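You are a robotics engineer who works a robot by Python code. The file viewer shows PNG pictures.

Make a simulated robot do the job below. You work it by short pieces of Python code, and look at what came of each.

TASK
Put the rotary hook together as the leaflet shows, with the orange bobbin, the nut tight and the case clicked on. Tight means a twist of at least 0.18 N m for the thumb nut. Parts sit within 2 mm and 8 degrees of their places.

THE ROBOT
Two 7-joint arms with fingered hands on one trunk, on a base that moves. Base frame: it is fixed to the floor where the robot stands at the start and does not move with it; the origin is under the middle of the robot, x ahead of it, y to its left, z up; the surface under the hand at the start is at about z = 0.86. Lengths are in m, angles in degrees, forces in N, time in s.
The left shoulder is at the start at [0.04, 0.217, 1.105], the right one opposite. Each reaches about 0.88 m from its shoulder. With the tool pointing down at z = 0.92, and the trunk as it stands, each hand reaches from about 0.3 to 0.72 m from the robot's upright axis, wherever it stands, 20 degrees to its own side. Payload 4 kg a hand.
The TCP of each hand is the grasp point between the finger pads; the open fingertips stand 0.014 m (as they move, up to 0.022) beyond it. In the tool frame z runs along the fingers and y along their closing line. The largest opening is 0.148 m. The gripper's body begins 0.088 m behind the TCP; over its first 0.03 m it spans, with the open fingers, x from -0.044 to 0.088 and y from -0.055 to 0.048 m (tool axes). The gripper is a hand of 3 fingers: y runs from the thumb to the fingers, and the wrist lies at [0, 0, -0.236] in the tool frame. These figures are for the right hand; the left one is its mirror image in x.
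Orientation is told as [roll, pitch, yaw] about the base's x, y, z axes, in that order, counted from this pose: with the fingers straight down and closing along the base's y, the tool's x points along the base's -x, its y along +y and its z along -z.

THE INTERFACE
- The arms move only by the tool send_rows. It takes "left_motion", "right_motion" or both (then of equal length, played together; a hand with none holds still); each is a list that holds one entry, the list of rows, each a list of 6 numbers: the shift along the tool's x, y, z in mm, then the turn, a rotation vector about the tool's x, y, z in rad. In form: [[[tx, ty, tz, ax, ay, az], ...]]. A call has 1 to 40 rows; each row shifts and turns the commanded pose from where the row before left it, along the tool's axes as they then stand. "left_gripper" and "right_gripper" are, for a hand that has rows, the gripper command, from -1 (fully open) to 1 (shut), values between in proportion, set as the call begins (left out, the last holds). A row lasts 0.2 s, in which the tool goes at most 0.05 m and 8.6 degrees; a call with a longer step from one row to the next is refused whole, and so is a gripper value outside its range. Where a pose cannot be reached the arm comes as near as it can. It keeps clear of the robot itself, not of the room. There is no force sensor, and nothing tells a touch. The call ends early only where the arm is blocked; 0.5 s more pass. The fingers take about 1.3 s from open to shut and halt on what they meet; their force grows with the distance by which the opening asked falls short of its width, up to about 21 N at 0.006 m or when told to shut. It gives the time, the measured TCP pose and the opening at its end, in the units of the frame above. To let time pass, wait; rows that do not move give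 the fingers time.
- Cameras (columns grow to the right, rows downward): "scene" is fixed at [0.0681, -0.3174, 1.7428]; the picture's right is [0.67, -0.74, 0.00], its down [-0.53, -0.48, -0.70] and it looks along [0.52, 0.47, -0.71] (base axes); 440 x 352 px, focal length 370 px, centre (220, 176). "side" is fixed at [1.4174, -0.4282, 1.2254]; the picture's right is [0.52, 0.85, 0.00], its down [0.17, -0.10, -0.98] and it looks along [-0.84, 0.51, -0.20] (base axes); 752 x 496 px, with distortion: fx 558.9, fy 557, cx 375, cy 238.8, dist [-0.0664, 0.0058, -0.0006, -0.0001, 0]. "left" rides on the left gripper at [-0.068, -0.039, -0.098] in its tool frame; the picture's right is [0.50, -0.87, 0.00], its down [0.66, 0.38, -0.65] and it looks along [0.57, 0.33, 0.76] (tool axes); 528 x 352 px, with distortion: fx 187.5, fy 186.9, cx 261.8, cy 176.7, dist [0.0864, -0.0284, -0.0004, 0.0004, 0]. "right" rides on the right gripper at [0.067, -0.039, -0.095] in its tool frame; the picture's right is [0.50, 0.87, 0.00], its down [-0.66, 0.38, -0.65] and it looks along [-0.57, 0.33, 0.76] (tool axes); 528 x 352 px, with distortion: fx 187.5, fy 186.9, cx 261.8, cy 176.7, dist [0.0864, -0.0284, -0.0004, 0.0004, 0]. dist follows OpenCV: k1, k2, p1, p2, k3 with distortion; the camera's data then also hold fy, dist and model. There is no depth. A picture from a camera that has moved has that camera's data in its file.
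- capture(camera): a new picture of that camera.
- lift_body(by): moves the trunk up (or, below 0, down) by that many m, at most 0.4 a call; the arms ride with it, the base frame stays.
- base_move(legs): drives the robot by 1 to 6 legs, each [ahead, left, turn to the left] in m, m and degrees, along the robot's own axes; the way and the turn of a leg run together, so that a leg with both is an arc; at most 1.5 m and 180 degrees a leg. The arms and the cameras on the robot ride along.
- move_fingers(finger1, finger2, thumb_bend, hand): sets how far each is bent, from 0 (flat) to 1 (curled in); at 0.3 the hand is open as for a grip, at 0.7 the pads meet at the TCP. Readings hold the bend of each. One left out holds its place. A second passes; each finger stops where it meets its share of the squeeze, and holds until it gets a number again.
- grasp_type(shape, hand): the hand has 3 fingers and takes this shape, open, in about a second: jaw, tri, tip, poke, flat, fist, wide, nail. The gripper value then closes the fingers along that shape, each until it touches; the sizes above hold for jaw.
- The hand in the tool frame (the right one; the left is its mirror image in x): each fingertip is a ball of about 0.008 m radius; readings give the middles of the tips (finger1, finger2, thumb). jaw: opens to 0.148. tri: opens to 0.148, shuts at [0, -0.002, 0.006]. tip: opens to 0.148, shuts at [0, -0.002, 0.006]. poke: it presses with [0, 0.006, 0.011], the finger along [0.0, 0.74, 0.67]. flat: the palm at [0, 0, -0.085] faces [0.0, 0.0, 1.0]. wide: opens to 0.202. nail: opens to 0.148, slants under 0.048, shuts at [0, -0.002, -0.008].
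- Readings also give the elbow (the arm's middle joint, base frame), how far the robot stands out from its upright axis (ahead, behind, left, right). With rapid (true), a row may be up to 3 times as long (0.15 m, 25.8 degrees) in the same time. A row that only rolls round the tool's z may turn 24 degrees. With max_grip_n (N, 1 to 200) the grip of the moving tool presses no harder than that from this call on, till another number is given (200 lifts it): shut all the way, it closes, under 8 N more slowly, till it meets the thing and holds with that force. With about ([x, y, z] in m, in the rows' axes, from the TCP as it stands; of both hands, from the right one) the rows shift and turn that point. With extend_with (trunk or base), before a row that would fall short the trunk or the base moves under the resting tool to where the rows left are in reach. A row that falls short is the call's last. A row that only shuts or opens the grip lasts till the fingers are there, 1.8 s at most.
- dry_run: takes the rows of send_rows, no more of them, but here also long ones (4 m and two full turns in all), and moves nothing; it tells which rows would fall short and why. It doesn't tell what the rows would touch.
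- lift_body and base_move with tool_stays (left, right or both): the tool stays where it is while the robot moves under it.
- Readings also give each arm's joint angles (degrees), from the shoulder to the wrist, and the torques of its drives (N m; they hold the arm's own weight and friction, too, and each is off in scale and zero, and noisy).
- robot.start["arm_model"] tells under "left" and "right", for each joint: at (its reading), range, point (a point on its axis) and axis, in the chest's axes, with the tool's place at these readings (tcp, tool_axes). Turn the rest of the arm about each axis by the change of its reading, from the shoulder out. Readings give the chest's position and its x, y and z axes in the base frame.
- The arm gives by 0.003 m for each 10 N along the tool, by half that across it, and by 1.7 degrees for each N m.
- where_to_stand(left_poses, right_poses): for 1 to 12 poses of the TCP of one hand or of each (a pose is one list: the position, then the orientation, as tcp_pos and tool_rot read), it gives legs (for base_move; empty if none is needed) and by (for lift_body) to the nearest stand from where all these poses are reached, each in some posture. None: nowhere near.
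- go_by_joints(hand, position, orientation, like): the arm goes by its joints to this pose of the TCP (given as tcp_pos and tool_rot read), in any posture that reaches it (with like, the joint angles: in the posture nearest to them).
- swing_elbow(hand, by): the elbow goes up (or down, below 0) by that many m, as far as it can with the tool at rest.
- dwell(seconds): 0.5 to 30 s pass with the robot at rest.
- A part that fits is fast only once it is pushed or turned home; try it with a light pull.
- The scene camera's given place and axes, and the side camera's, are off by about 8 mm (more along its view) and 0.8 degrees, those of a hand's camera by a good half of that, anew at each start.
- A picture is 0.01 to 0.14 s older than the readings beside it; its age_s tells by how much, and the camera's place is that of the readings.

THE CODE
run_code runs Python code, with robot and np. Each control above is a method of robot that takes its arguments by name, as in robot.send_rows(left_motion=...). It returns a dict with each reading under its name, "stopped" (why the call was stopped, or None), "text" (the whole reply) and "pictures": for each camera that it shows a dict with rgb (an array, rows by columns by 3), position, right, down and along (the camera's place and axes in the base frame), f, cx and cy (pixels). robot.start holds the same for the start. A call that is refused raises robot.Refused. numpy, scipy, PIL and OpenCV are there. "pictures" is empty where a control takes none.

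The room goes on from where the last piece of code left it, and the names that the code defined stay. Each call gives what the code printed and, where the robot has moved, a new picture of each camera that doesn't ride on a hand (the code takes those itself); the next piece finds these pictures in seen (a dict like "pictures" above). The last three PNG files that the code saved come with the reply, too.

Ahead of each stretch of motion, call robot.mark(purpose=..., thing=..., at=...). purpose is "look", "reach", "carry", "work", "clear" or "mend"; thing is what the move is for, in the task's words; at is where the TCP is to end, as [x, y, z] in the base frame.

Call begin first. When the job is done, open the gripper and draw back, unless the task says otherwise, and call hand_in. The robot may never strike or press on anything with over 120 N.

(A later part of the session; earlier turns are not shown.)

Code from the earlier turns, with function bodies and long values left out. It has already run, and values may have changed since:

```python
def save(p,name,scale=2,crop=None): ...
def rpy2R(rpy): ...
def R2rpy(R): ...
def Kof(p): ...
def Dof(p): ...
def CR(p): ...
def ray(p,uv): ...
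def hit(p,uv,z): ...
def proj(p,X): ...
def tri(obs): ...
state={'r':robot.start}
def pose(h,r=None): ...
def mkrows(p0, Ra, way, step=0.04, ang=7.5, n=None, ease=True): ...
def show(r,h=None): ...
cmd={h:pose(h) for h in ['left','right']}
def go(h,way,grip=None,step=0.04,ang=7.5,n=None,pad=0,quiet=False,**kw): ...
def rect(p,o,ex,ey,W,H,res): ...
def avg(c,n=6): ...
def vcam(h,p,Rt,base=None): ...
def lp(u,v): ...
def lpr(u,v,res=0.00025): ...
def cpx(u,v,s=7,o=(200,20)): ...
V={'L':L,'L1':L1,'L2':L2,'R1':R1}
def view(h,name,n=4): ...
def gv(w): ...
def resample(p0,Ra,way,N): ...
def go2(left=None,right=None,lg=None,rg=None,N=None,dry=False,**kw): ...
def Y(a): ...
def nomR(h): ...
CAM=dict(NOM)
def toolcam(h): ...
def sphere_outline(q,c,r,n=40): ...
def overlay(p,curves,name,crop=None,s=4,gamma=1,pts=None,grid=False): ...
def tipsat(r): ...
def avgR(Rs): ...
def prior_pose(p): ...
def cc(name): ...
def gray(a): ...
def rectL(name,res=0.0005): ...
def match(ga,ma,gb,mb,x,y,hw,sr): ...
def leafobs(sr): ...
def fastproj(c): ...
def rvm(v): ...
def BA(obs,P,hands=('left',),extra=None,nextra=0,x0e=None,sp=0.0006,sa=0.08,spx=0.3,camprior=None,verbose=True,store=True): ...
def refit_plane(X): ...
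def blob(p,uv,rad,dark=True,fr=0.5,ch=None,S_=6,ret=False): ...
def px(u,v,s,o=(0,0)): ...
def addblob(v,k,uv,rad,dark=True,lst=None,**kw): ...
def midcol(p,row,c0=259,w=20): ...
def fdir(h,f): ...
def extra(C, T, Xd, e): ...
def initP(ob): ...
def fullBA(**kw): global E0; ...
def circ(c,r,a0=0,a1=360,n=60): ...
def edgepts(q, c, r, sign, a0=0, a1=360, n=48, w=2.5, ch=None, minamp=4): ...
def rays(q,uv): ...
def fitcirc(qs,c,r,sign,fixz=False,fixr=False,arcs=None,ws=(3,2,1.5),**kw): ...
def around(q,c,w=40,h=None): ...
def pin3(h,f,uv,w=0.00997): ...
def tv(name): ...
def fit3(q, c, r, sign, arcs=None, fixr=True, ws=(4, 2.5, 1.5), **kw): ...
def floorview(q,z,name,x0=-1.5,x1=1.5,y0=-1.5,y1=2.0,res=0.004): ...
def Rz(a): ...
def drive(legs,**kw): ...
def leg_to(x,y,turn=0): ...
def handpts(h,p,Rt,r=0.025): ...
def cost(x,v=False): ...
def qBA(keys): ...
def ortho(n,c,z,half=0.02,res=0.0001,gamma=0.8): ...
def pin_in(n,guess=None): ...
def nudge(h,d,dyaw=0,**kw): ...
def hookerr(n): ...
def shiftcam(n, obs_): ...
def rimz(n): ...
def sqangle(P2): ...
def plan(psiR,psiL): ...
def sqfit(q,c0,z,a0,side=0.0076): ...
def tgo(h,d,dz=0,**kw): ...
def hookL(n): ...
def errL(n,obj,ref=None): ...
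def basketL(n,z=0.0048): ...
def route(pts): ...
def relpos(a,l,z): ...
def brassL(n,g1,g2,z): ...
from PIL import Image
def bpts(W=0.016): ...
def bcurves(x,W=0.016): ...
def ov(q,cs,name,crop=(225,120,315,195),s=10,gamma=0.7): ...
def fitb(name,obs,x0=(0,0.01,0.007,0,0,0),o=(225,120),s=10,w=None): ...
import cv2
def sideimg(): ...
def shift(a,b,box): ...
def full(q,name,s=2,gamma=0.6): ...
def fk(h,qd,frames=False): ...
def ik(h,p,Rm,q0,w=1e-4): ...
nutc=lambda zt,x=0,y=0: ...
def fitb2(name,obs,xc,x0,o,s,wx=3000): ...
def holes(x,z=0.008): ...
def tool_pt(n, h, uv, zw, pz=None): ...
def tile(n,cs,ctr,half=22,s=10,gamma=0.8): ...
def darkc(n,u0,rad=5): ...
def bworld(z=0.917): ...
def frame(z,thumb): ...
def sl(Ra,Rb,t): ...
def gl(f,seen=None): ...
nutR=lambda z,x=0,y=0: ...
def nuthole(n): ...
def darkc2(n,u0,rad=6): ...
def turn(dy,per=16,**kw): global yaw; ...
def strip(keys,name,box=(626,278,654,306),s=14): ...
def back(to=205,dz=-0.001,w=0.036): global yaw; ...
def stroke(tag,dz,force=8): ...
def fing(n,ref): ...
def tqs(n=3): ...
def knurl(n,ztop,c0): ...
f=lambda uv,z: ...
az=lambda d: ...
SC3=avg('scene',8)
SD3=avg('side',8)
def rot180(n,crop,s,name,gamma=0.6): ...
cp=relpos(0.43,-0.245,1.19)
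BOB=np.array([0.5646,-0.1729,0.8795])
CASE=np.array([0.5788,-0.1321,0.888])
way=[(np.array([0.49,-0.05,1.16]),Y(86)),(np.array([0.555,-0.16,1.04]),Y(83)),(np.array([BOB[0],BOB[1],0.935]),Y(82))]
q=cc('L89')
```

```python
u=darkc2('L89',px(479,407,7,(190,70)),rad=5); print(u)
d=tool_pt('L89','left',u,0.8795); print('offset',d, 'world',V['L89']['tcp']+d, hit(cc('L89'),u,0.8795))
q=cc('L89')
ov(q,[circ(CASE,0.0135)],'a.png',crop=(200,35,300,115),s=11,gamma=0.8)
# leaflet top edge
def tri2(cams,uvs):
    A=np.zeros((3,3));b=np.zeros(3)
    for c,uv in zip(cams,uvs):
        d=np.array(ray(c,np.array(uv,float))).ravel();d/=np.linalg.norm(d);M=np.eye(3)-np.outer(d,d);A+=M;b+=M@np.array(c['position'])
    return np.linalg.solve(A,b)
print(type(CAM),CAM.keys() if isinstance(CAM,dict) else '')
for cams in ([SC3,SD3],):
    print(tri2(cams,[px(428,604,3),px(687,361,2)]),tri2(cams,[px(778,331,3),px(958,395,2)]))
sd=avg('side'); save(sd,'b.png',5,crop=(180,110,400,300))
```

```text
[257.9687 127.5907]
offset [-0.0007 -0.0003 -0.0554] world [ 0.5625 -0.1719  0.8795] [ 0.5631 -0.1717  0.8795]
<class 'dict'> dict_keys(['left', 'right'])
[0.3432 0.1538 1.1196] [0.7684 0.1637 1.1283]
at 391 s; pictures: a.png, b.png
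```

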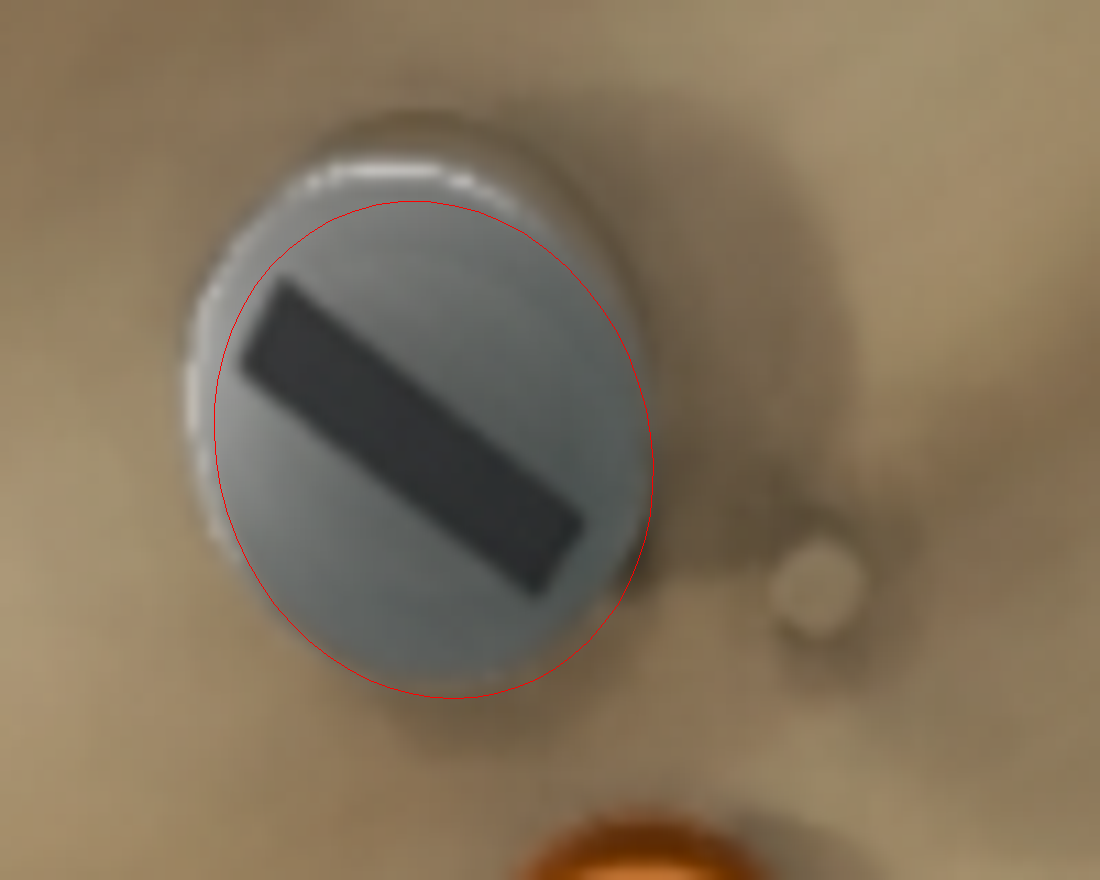

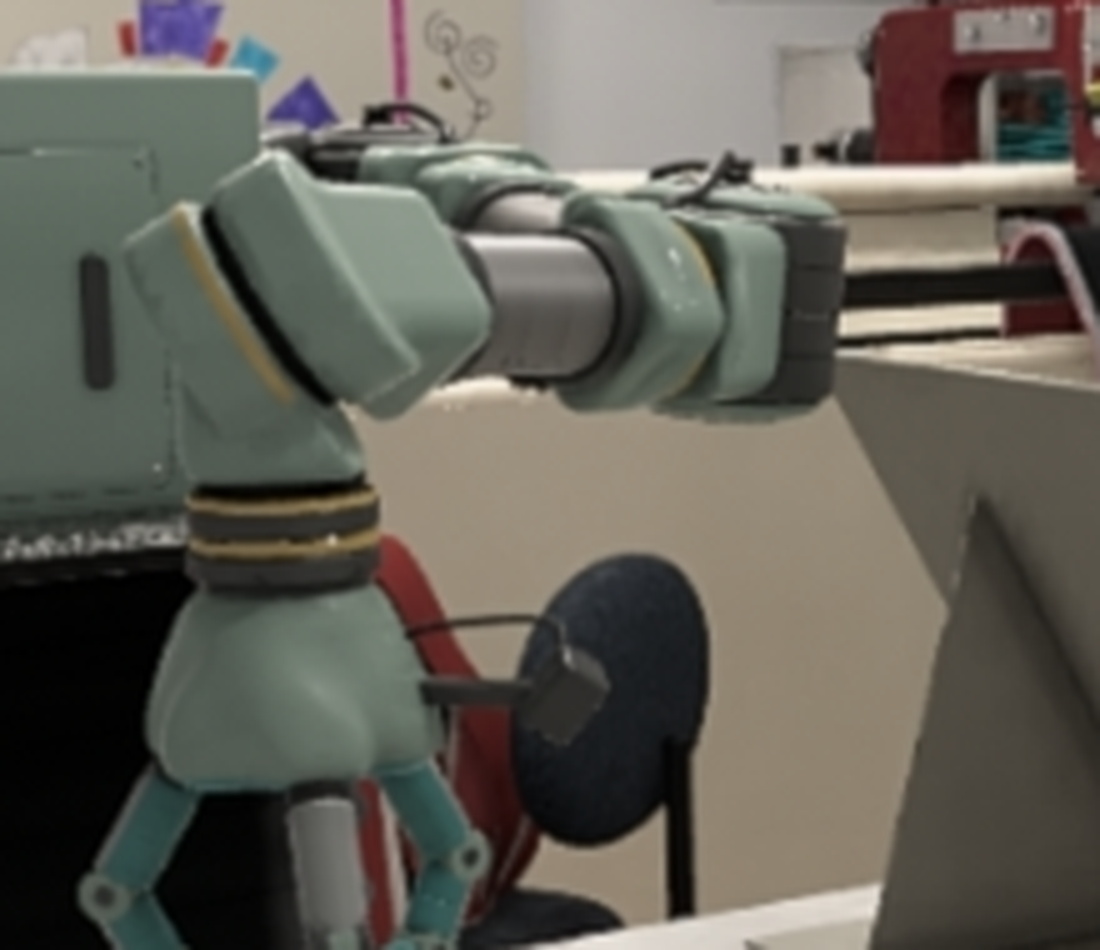

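```python
p=cmd['left'][0]+np.array([-0.0007,-0.0003,0])
go('left',[(np.array([p[0],p[1],0.89]),Y(82)),(np.array([p[0],p[1],0.876]),Y(82)),(np.array([p[0],p[1],0.8695]),Y(82))],step=0.025)
print(state['r']['left_joint torques'],state['r']['left_fingertips'])
view('left','L90'); full(V['L90'],'a.png')
sd=avg('side'); save(sd,'b.png',8,crop=(190,290,320,380))
```

```text
left [0.5625, -0.1734, 0.8709] [-0.1, 0.0, 82.0] w 0.0389 j [80.9, 3.4, -85.9, 68.1, -135.1, 109.0, 18.1] el [0.3982, 0.0582, 1.1168]
t 392.2 stopped None base [0.0079, -0.1712, 3.2] chest [0.0133, -0.1745, 1.1686]
[28.47, -0.77, 5.24, 0.93, -0.13, -0.13, 0.03] [[-0.024, 0.014, -0.0083], [0.0245, 0.0141, -0.0083], [0.0, -0.0282, -0.0077]]
L90 cam in tool [-0.07   -0.0389 -0.0959] tcp-cmd [-0.0014 -0.0002  0.0014]
at 392 s; pictures: scene, side, a.png, b.png
```

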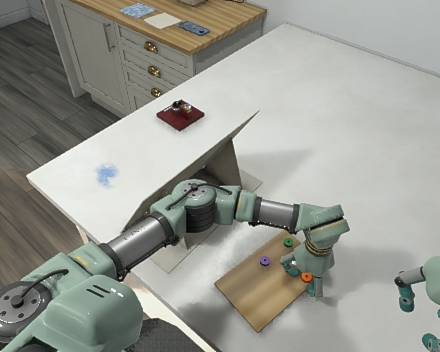

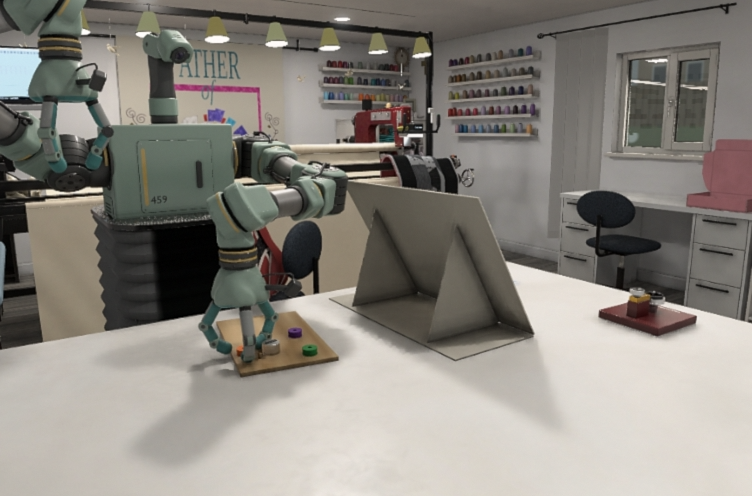

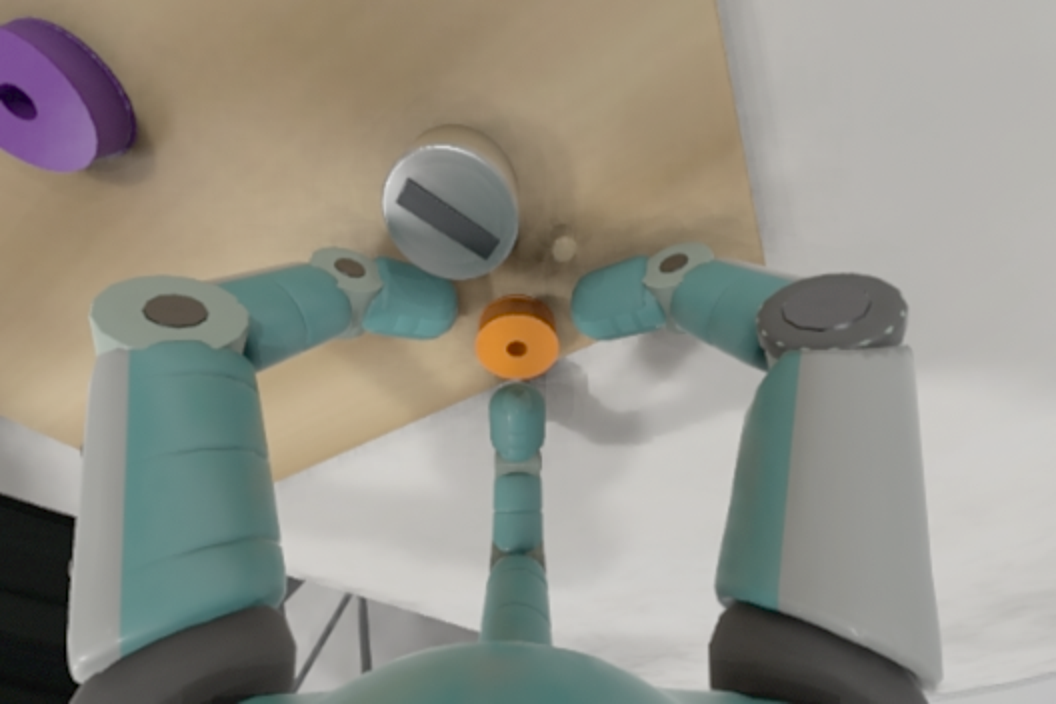

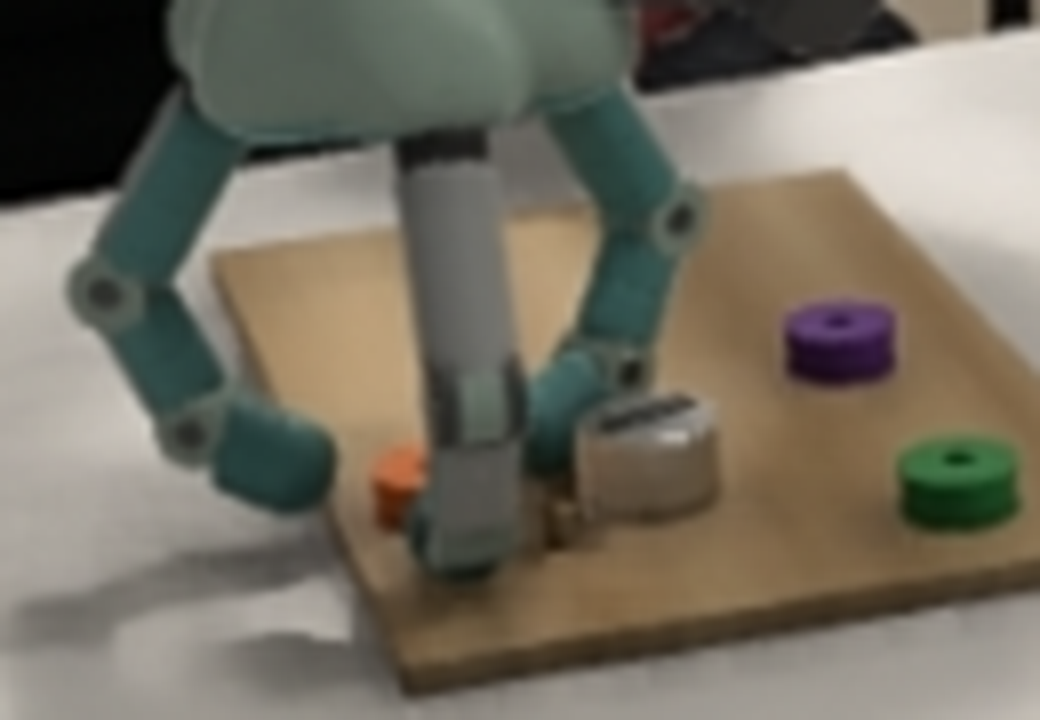

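```python
u2=darkc2('L90',px(516,348,2),rad=6); print(u2)
q=tv('L90'); o=np.array(q['position']); dr=np.array(ray(q,u2)).ravel()
for zt in (-0.012,-0.010,-0.008,-0.006):
    print(zt,o+dr*(zt-o[2])/dr[2])
# fit bobbin top outline in the tool frame
im=np.float32(V['L90']['rgb'])
crop=(228,138,290,200)
ov(q,[circ([*(o+dr*(-0.009-o[2])/dr[2])[:2],-0.009],0.012),circ([*(o+dr*(-0.009-o[2])/dr[2])[:2],0.0015],0.012)],'a.png',crop=crop,s=16,gamma=0.8)
q1=tv('L89'); o1=np.array(q1['position']); d1=np.array(ray(q1,u)).ravel()
for zt in (0.053,0.055,0.057): print(zt,o1+d1*(zt-o1[2])/d1[2])
```

```text
[257.8014 173.9843]
-0.012 [-0.0024 -0.0017 -0.012 ]
-0.01 [-0.0009 -0.0009 -0.01  ]
-0.008 [ 0.0005  0.     -0.008 ]
-0.006 [ 0.0019  0.0009 -0.006 ]
0.053 [-0.0006  0.      0.053 ]
0.055 [0.0003 0.0006 0.055 ]
0.057 [0.0011 0.0011 0.057 ]
at 392 s; pictures: a.png
```

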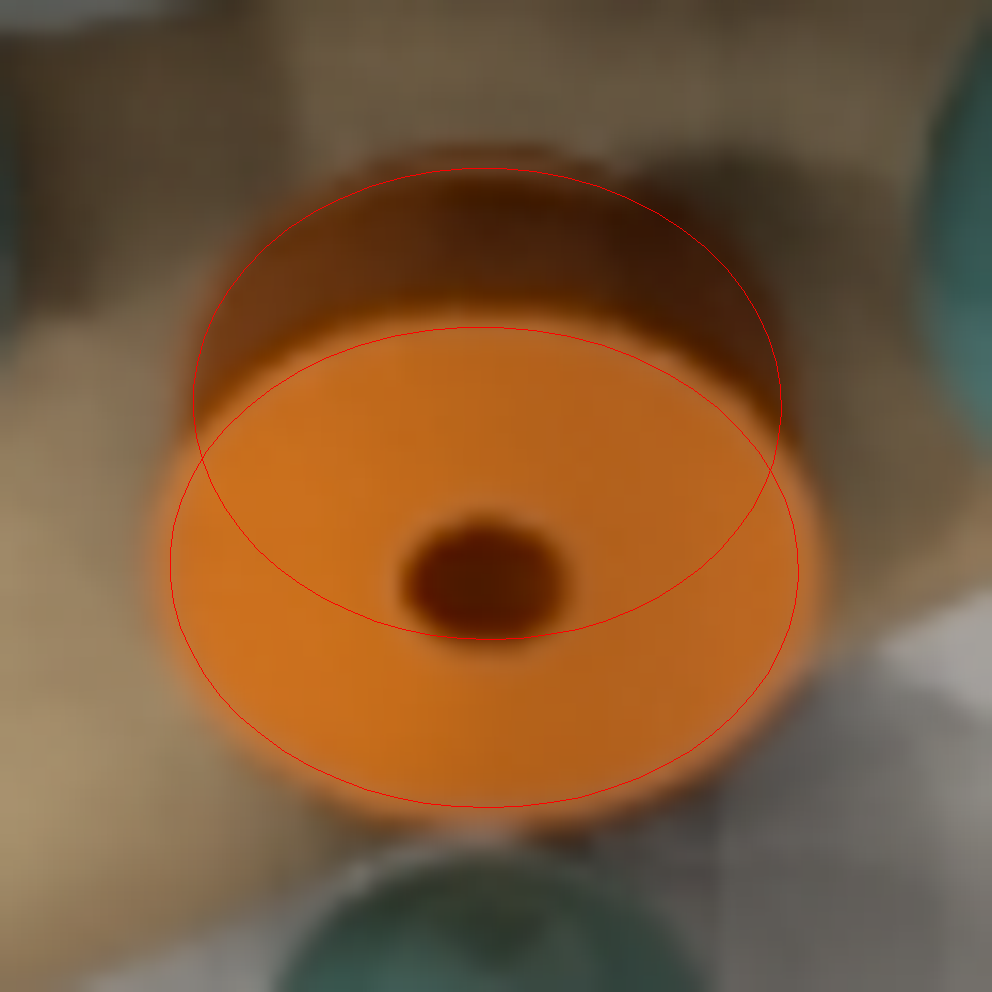

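```python
nudge('left',[0,0,-0.0027])
print(state['r']['left_joint torques'],state['r']['left_fingertips'])
view('left','L91')
u3=darkc2('L91',u2+[0,2],rad=6); print(u3)
q=tv('L91'); dr=np.array(ray(q,u3)).ravel()
for zt in (-0.013,-0.012,-0.011,-0.010):
    print(zt,o+dr*(zt-o[2])/dr[2])
```

```text
left [0.563, -0.1734, 0.8669] [-0.2, 0.0, 82.1] w 0.0391 j [80.7, 3.3, -85.9, 67.7, -135.1, 108.8, 18.0] el [0.3961, 0.0587, 1.1098]
t 392.7 stopped None base [0.0079, -0.1712, 3.2] chest [0.0131, -0.1745, 1.1687]
[27.3, -1.79, 4.46, 0.93, -0.06, -0.32, -0.11] [[-0.024, 0.014, -0.0083], [0.0245, 0.0141, -0.0083], [0.0, -0.0282, -0.0077]]
L91 cam in tool [-0.0698 -0.0393 -0.0976] tcp-cmd [-0.0009 -0.0002  0.0001]
[257.1313 176.9793]
-0.013 [-0.0013 -0.0006 -0.013 ]
-0.012 [-0.0005 -0.0002 -0.012 ]
-0.011 [ 0.0002  0.0003 -0.011 ]
-0.01 [ 0.0009  0.0007 -0.01  ]
at 393 s; pictures: scene, side
```

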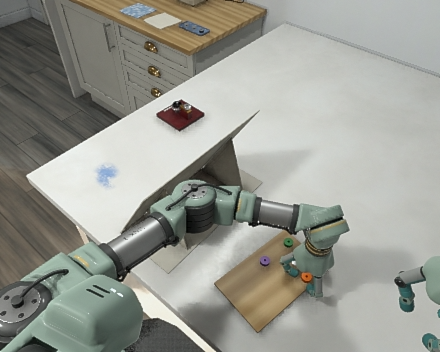

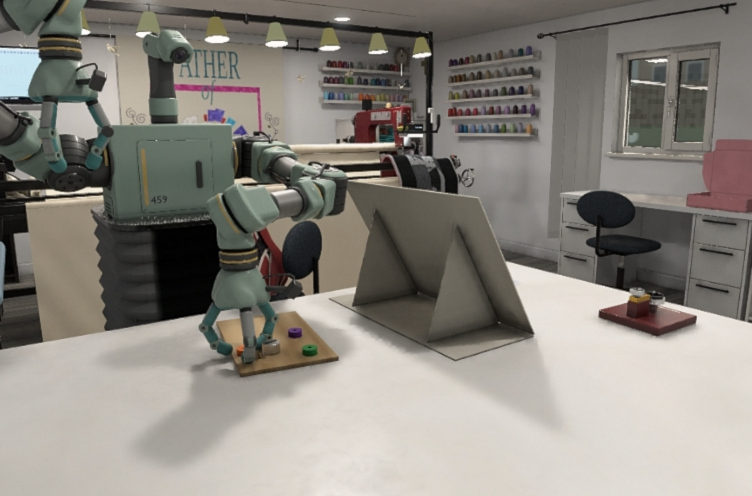

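```python
tgo('left',[0,0,0],grip=1,max_grip_n=5)
print(state['r']['left_fingertips'])
view('left','L92')
robot.mark(purpose='carry',thing='orange bobbin',at=[0.8085,0.5705,0.915])
nudge('left',[0,0,0.04],step=0.008)
print(state['r']['left_fingertips'])
view('left','L93')
A=[np.array(Image.fromarray(np.uint8(255*(np.clip(V[n]['rgb'],0,255)/255)**0.7)).crop((200,110,320,230)).resize((720,720),Image.BICUBIC)) for n in ('L92','L93')]
Image.fromarray(np.hstack(A)).save('a.png')
sd=avg('side'); save(sd,'b.png',8,crop=(190,280,320,370))
```

```text
left [0.5629, -0.1738, 0.8671] [-0.2, 0.1, 82.0] w 0.0218 j [80.7, 3.3, -85.9, 67.7, -135.1, 108.7, 18.0] el [0.3961, 0.0587, 1.1098]
t 393.7 stopped None base [0.0079, -0.1712, 3.2] chest [0.0129, -0.1745, 1.1687]
[[-0.0169, 0.0085, -0.0074], [0.0154, 0.0098, -0.0073], [-0.0009, -0.0185, -0.0082]]
L92 cam in tool [-0.0697 -0.0392 -0.0978] tcp-cmd [-0.001  -0.0006  0.0003]
left [0.5628, -0.1732, 0.9072] [-0.2, 0.0, 82.0] w 0.0227 j [84.9, 3.7, -85.6, 69.1, -133.0, 111.9, 17.4] el [0.4011, 0.0583, 1.1416]
t 395.5 stopped None base [0.0079, -0.1712, 3.2] chest [0.0133, -0.1745, 1.1686]
[[-0.0164, 0.0086, -0.0093], [0.0155, 0.0088, -0.0088], [0.0001, -0.0192, -0.0087]]
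L93 cam in tool [-0.0693 -0.0399 -0.097 ] tcp-cmd [-0.0011  0.      0.0004]
at 395 s; pictures: scene, side, a.png, b.png
```

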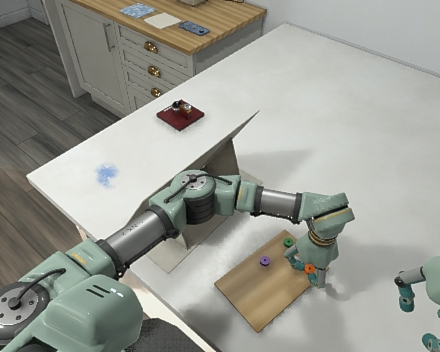

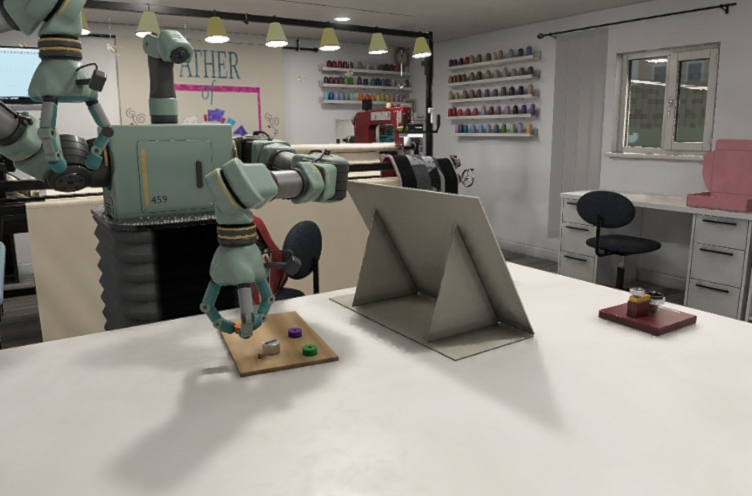

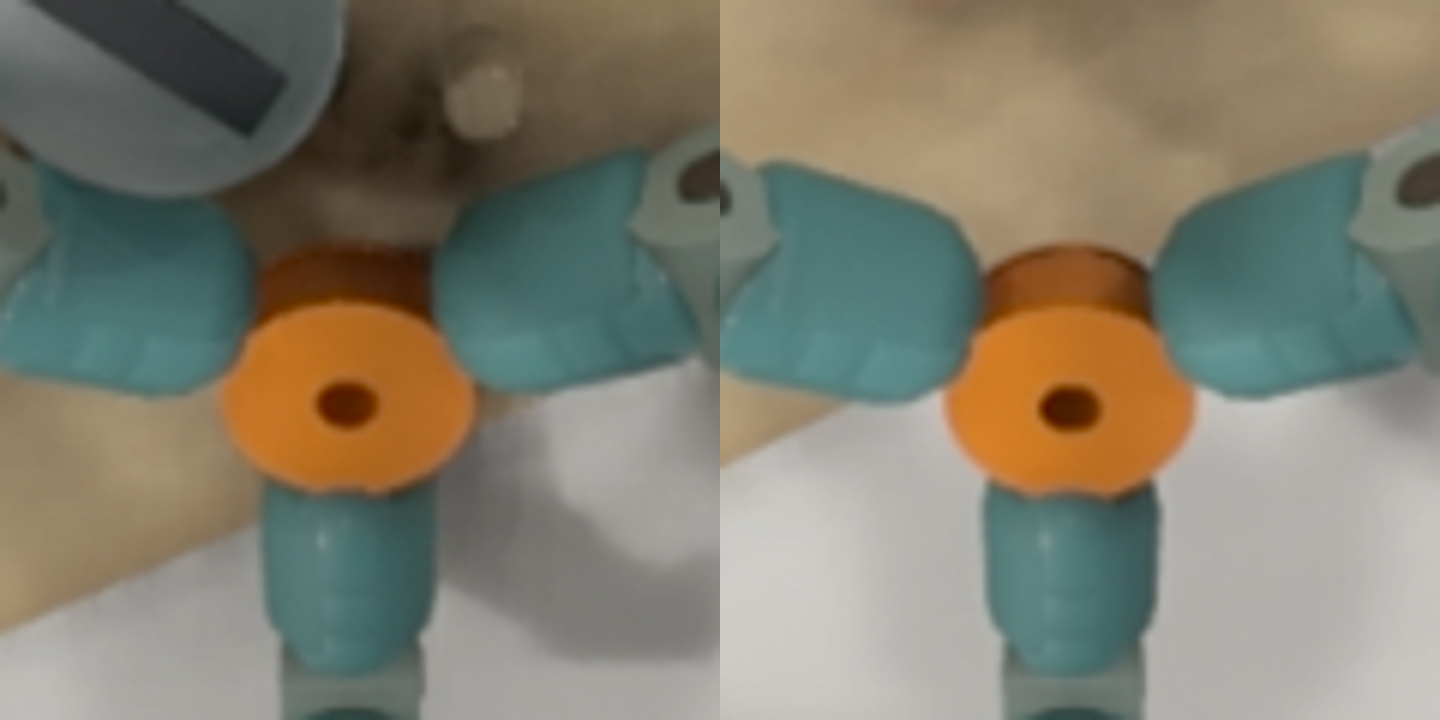

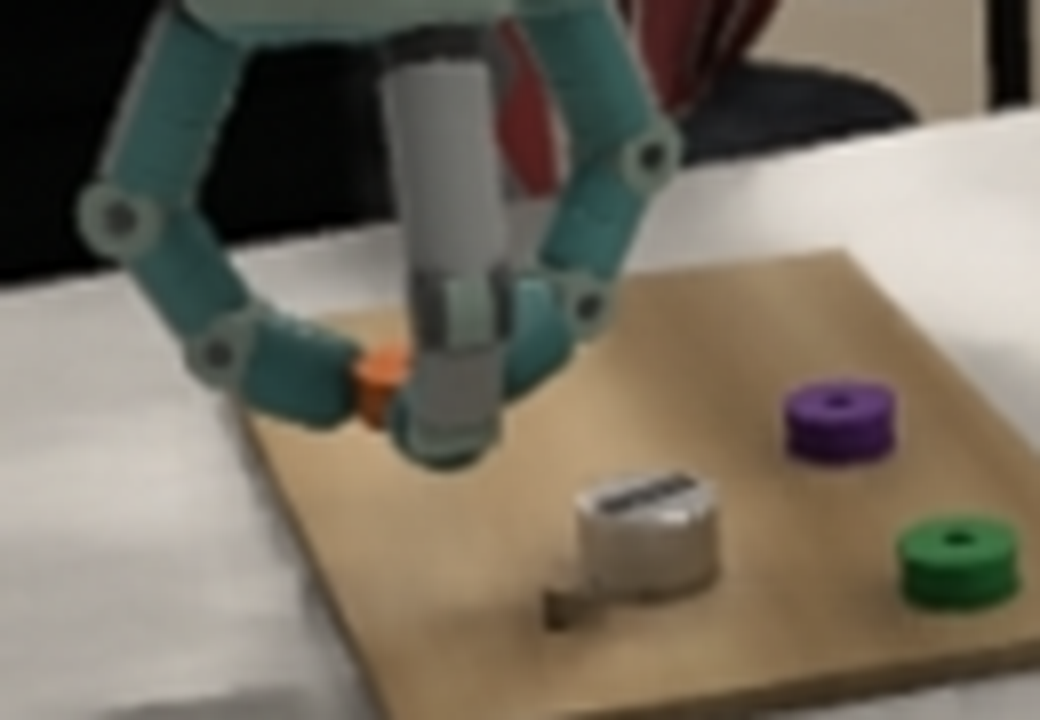

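```python
def barfit(n,h,seed,zw,thr=None,rad=32,dbg=None):
    g=np.float32(V[n]['rgb']).mean(2)
    s=6; x0,y0=int(seed[0])-rad,int(seed[1])-rad
    G=cv2.resize(g[y0:y0+2*rad,x0:x0+2*rad],None,fx=s,fy=s,interpolation=cv2.INTER_CUBIC)
    c=G[rad*s-6:rad*s+6,rad*s-6:rad*s+6].mean()
    t=thr or c*1.45
    nlab,lab=cv2.connectedComponents(np.uint8(G<t))
    m=lab==lab[rad*s,rad*s]
    cnt=max(cv2.findContours(np.uint8(m),cv2.RETR_EXTERNAL,cv2.CHAIN_APPROX_NONE)[0],key=len)[:,0]
    uv=(cnt+0.5)/s-0.5+[x0,y0]
    q=tv(n); R=V[n]['cmd'][1]; o=R@np.array(q['position']); pz=V[n]['tcp'][2]
    P=[]
    for a in uv:
        d=R@np.array(ray(q,a)).ravel(); P.append((o+d*(zw-pz-o[2])/d[2])[:2])
    P=np.float32(np.array(P)*1000); M=cv2.moments(P)
    cx,cy=M['m10']/M['m00'],M['m01']/M['m00']
    az=0.5*np.degrees(np.arctan2(2*M['mu11'],M['mu20']-M['mu02']))
    rr=cv2.minAreaRect(P)
    if dbg:
        I=np.uint8(np.clip(np.dstack([G]*3)*1.5,0,255)); I[cnt[:,1],cnt[:,0]]=(255,0,0); Image.fromarray(I).save(dbg)
    print(n,'c',round(c,1),'off',round(cx,1),round(cy,1),'world',np.round(V[n]['tcp'][:2]+[cx/1000,cy/1000],4),'az',round(az,1),'size',np.round(rr[1],1))
    return np.array([cx,cy])/1000,az
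barfit('L89','left',px(476,150,2),0.888,dbg='a.png')
barfit('L90','left',px(448,218,2),0.888,rad=40,dbg='b.png')
full(V['L93'],'c.png')
```

```text
L89 c 33.4 off 15.1 40.4 world [ 0.5783 -0.1312] az -74.3 size [ 6.2 21.6]
L90 c 32.6 off 16.3 41.0 world [ 0.5788 -0.1324] az -74.5 size [ 6.7 22. ]
at 395 s; pictures: a.png, b.png, c.png
```

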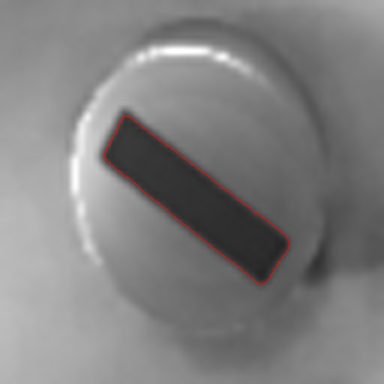

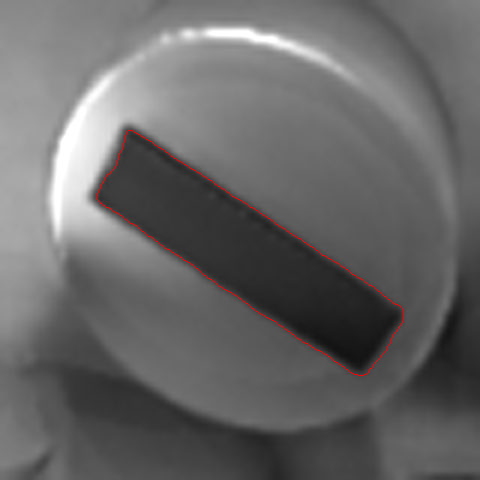

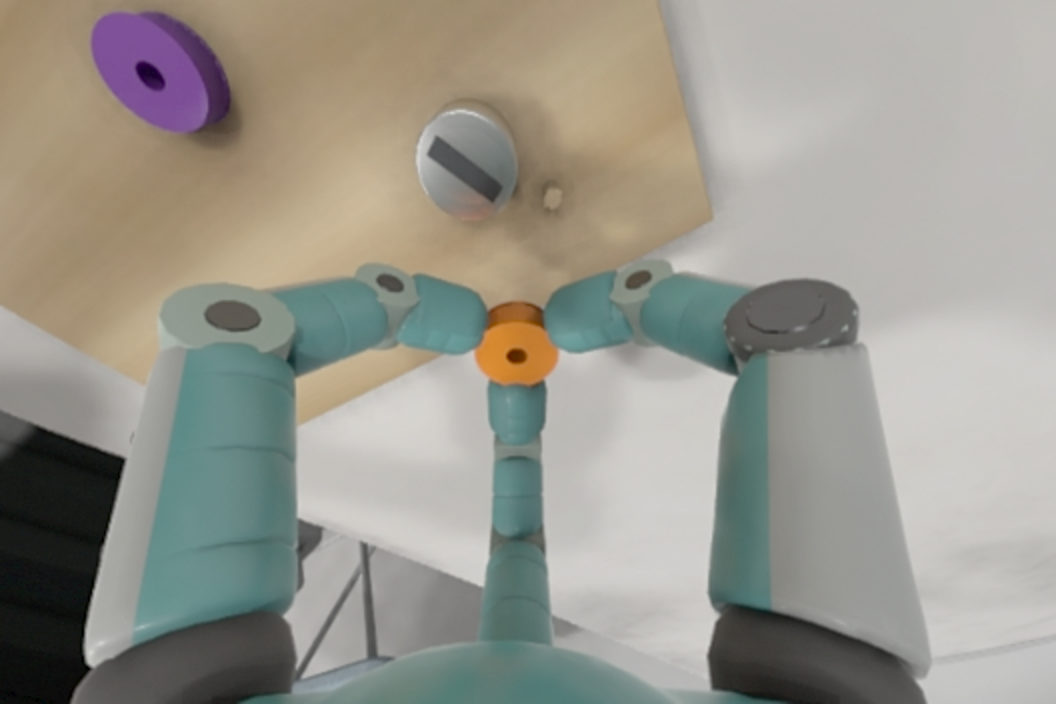

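```python
CASE=np.array([0.5786,-0.1318,0.888])
cl=relpos(0.43,0.245,1.19)
wl=[(np.array([0.555,-0.155,1.03]),Y(90)),(np.array([0.49,-0.04,1.16]),Y(112)),(cl,Y(132))]
wr=[(np.array([0.52,-0.27,1.14]),Y(150)),(np.array([0.572,-0.145,1.02]),Y(115)),(np.array([CASE[0],CASE[1],0.935]),Y(106))]
rl=mkrows(*cmd['left'],resample(*cmd['left'],wl,13),n=1); rr=mkrows(*cmd['right'],resample(*cmd['right'],wr,13),n=1)
Z=[[0.]*6]
a=dict(left_motion=[rl+Z*7],right_motion=[Z*7+rr])
print(robot.dry_run(**a)['text'])
robot.mark(purpose='reach',thing='case',at=[0.5786,-0.1318,0.888])
r=robot.send_rows(**a,right_gripper=gv(0.046)); state['r']=r
cmd['left']=wl[-1]; cmd['right']=wr[-1]
if r['stopped']: print(r['text'])
show(r)
view('right','R82'); full(V['R82'],'a.png'); view('left','L94'); full(V['L94'],'b.png',s=1)
```

```text
every row is in reach
left fingertips at the last pose, as now bent (base frame): [[0.405, 0.103, 1.199], [0.427, 0.08, 1.199], [0.437, 0.11, 1.199]]
right fingertips at the last pose, as now bent (base frame): [[0.571, -0.16, 0.928], [0.559, -0.111, 0.928], [0.607, -0.123, 0.928]]
left [0.4227, 0.0971, 1.1895] [0.1, -0.3, 132.2] w 0.0227 j [120.8, 45.1, -85.2, 100.2, -120.4, 145.0, 42.3] el [0.2627, 0.2955, 1.3128]
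right [0.5806, -0.1323, 0.9331] [0.1, 0.0, 106.2] w 0.0463 j [94.2, 4.9, -97.5, 65.8, -115.3, 102.7, 15.5] el [0.4249, -0.3672, 1.1939]
t 400.8 stopped None base [0.0079, -0.1712, 3.2] chest [0.013, -0.1718, 1.1686]
R82 cam in tool [ 0.0668 -0.0377 -0.0974] tcp-cmd [ 0.002  -0.0005 -0.0019]
L94 cam in tool [-0.0689 -0.0392 -0.0977] tcp-cmd [-0.0009 -0.0003 -0.0005]
at 401 s; pictures: scene, side, a.png, b.png
```

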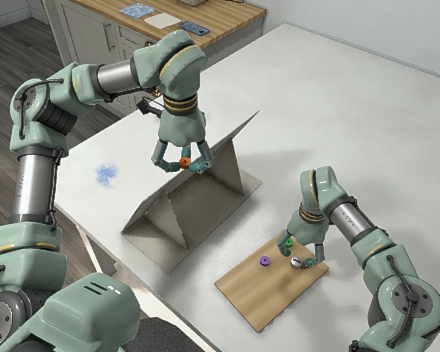

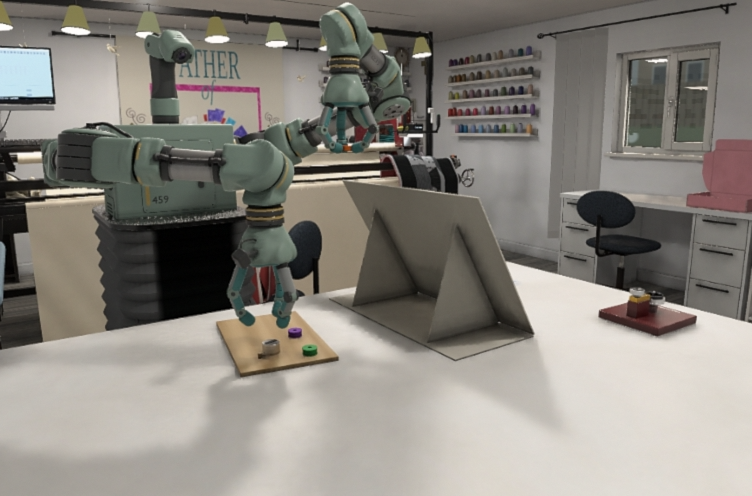

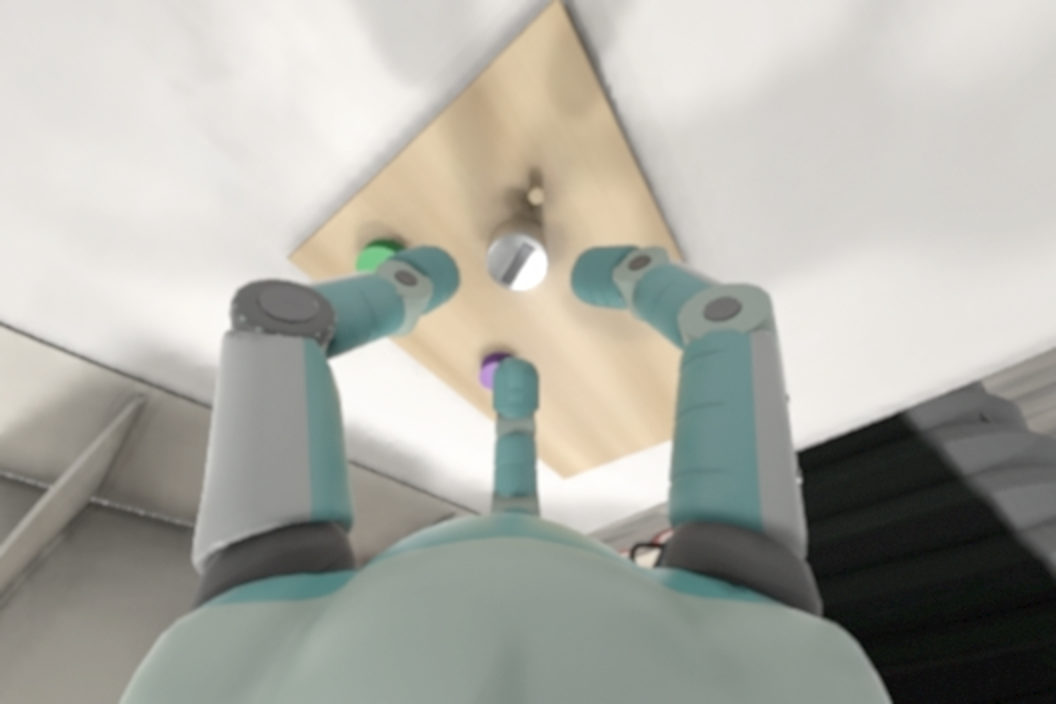

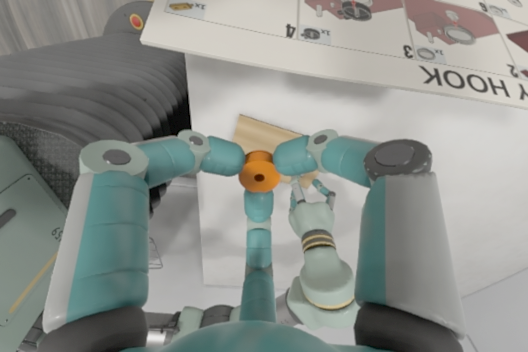

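```python
d=tool_pt('R82','right',px(518,262,2),0.888); print(d,V['R82']['tcp']+d)
R=cmd['right'][1]; q=tv('R82')
ct=R.T@d
ov(q,[circ(ct,0.0143),circ(ct+[0,0,0.019],0.0143)],'a.png',crop=(228,85,292,155),s=14,gamma=1.2)
print(state['r']['right_fingertips'])
# leaflet close-up from the left camera
im=np.clip(V['L94']['rgb'],0,255)/255.
Image.fromarray(np.uint8(255*im**0.8)).crop((130,0,528,120)).resize((1592,480),Image.BICUBIC).rotate(180).save('b.png')
```

```text
[ 0.0005 -0.0014 -0.0451] [ 0.5811 -0.1337  0.888 ]
[[0.0264, 0.0159, 0.006], [-0.0274, 0.0156, 0.0064], [0.0004, -0.0308, 0.0061]]
at 401 s; pictures: a.png, b.png
```

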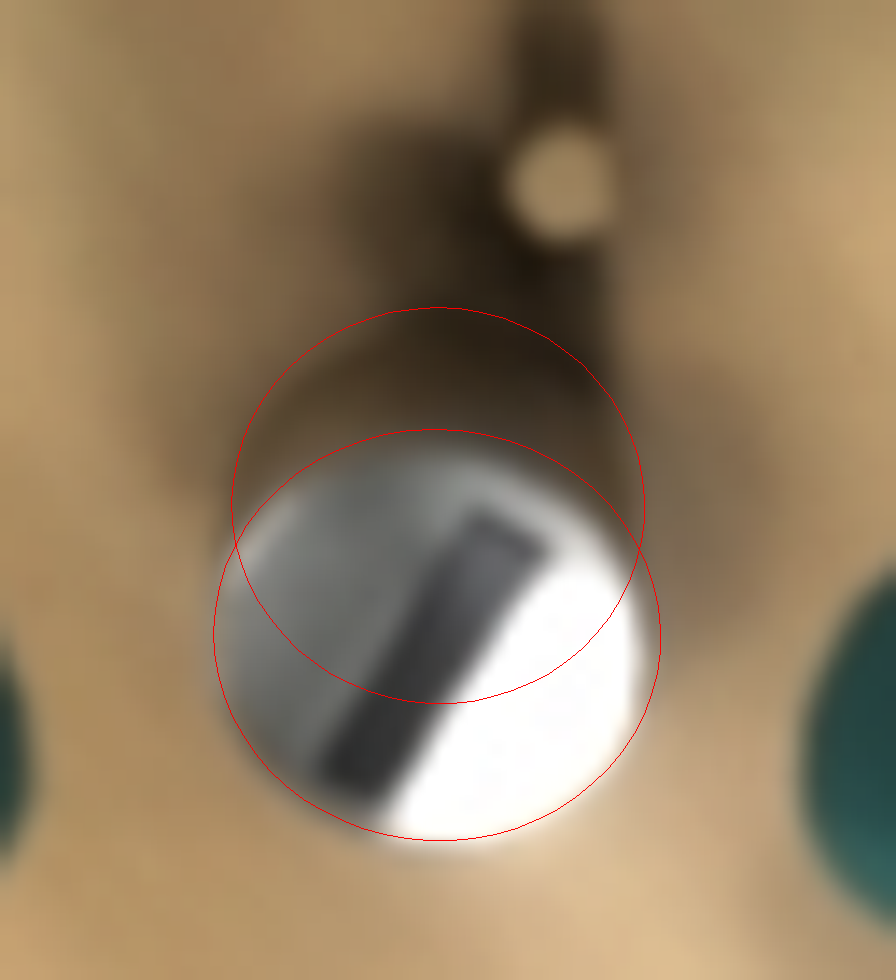

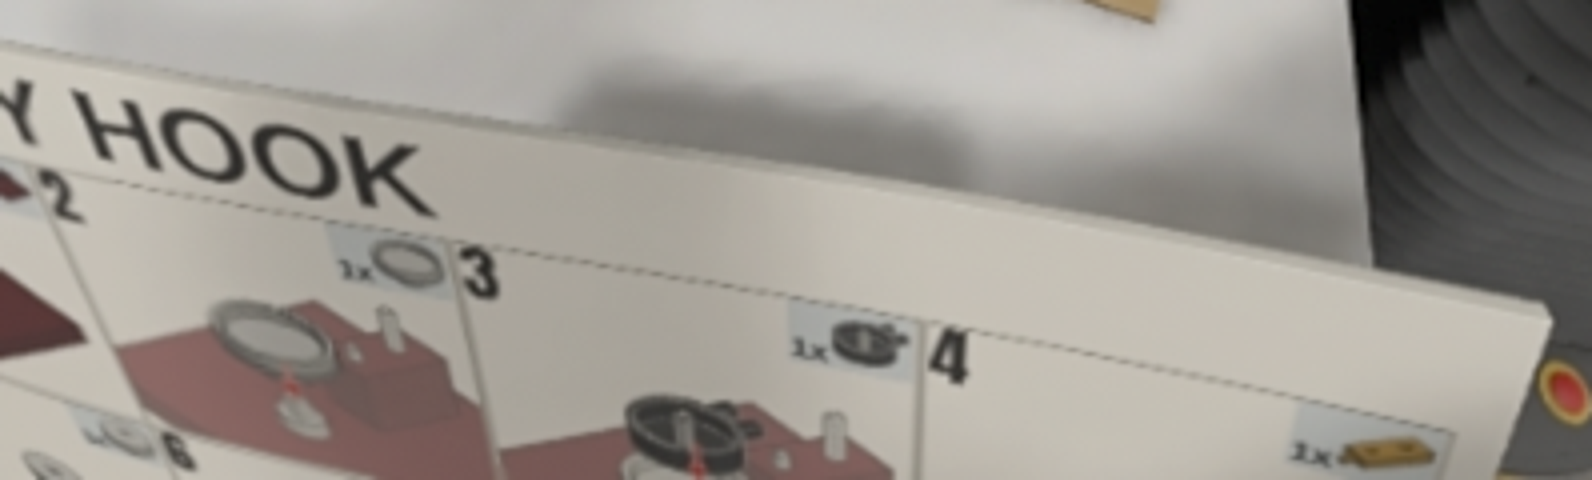

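```python
p=cmd['right'][0]+np.array([0,-0.0004,0])
go('right',[(np.array([p[0],p[1],0.905]),Y(106)),(np.array([p[0],p[1],0.889]),Y(106))],step=0.016)
view('right','R83'); full(V['R83'],'a.png',gamma=0.9)
q=tv('R83')
ov(q,[circ([0,0,0.0],0.0143),circ([0,0,0.019],0.0143)],'b.png',crop=(215,120,305,200),s=11,gamma=1.1)
sd=avg('side'); save(sd,'c.png',8,crop=(200,290,330,380))
```

```text
right [0.579, -0.1321, 0.8876] [0.1, 0.0, 106.2] w 0.0463 j [89.6, 4.8, -98.5, 65.3, -117.0, 98.5, 17.3] el [0.424, -0.3684, 1.1616]
t 402.2 stopped None base [0.0079, -0.1712, 3.2] chest [0.0132, -0.1717, 1.1686]
R83 cam in tool [ 0.0691 -0.0387 -0.0964] tcp-cmd [ 0.0004  0.0001 -0.0014]
at 402 s; pictures: scene, side, a.png, b.png, c.png
```

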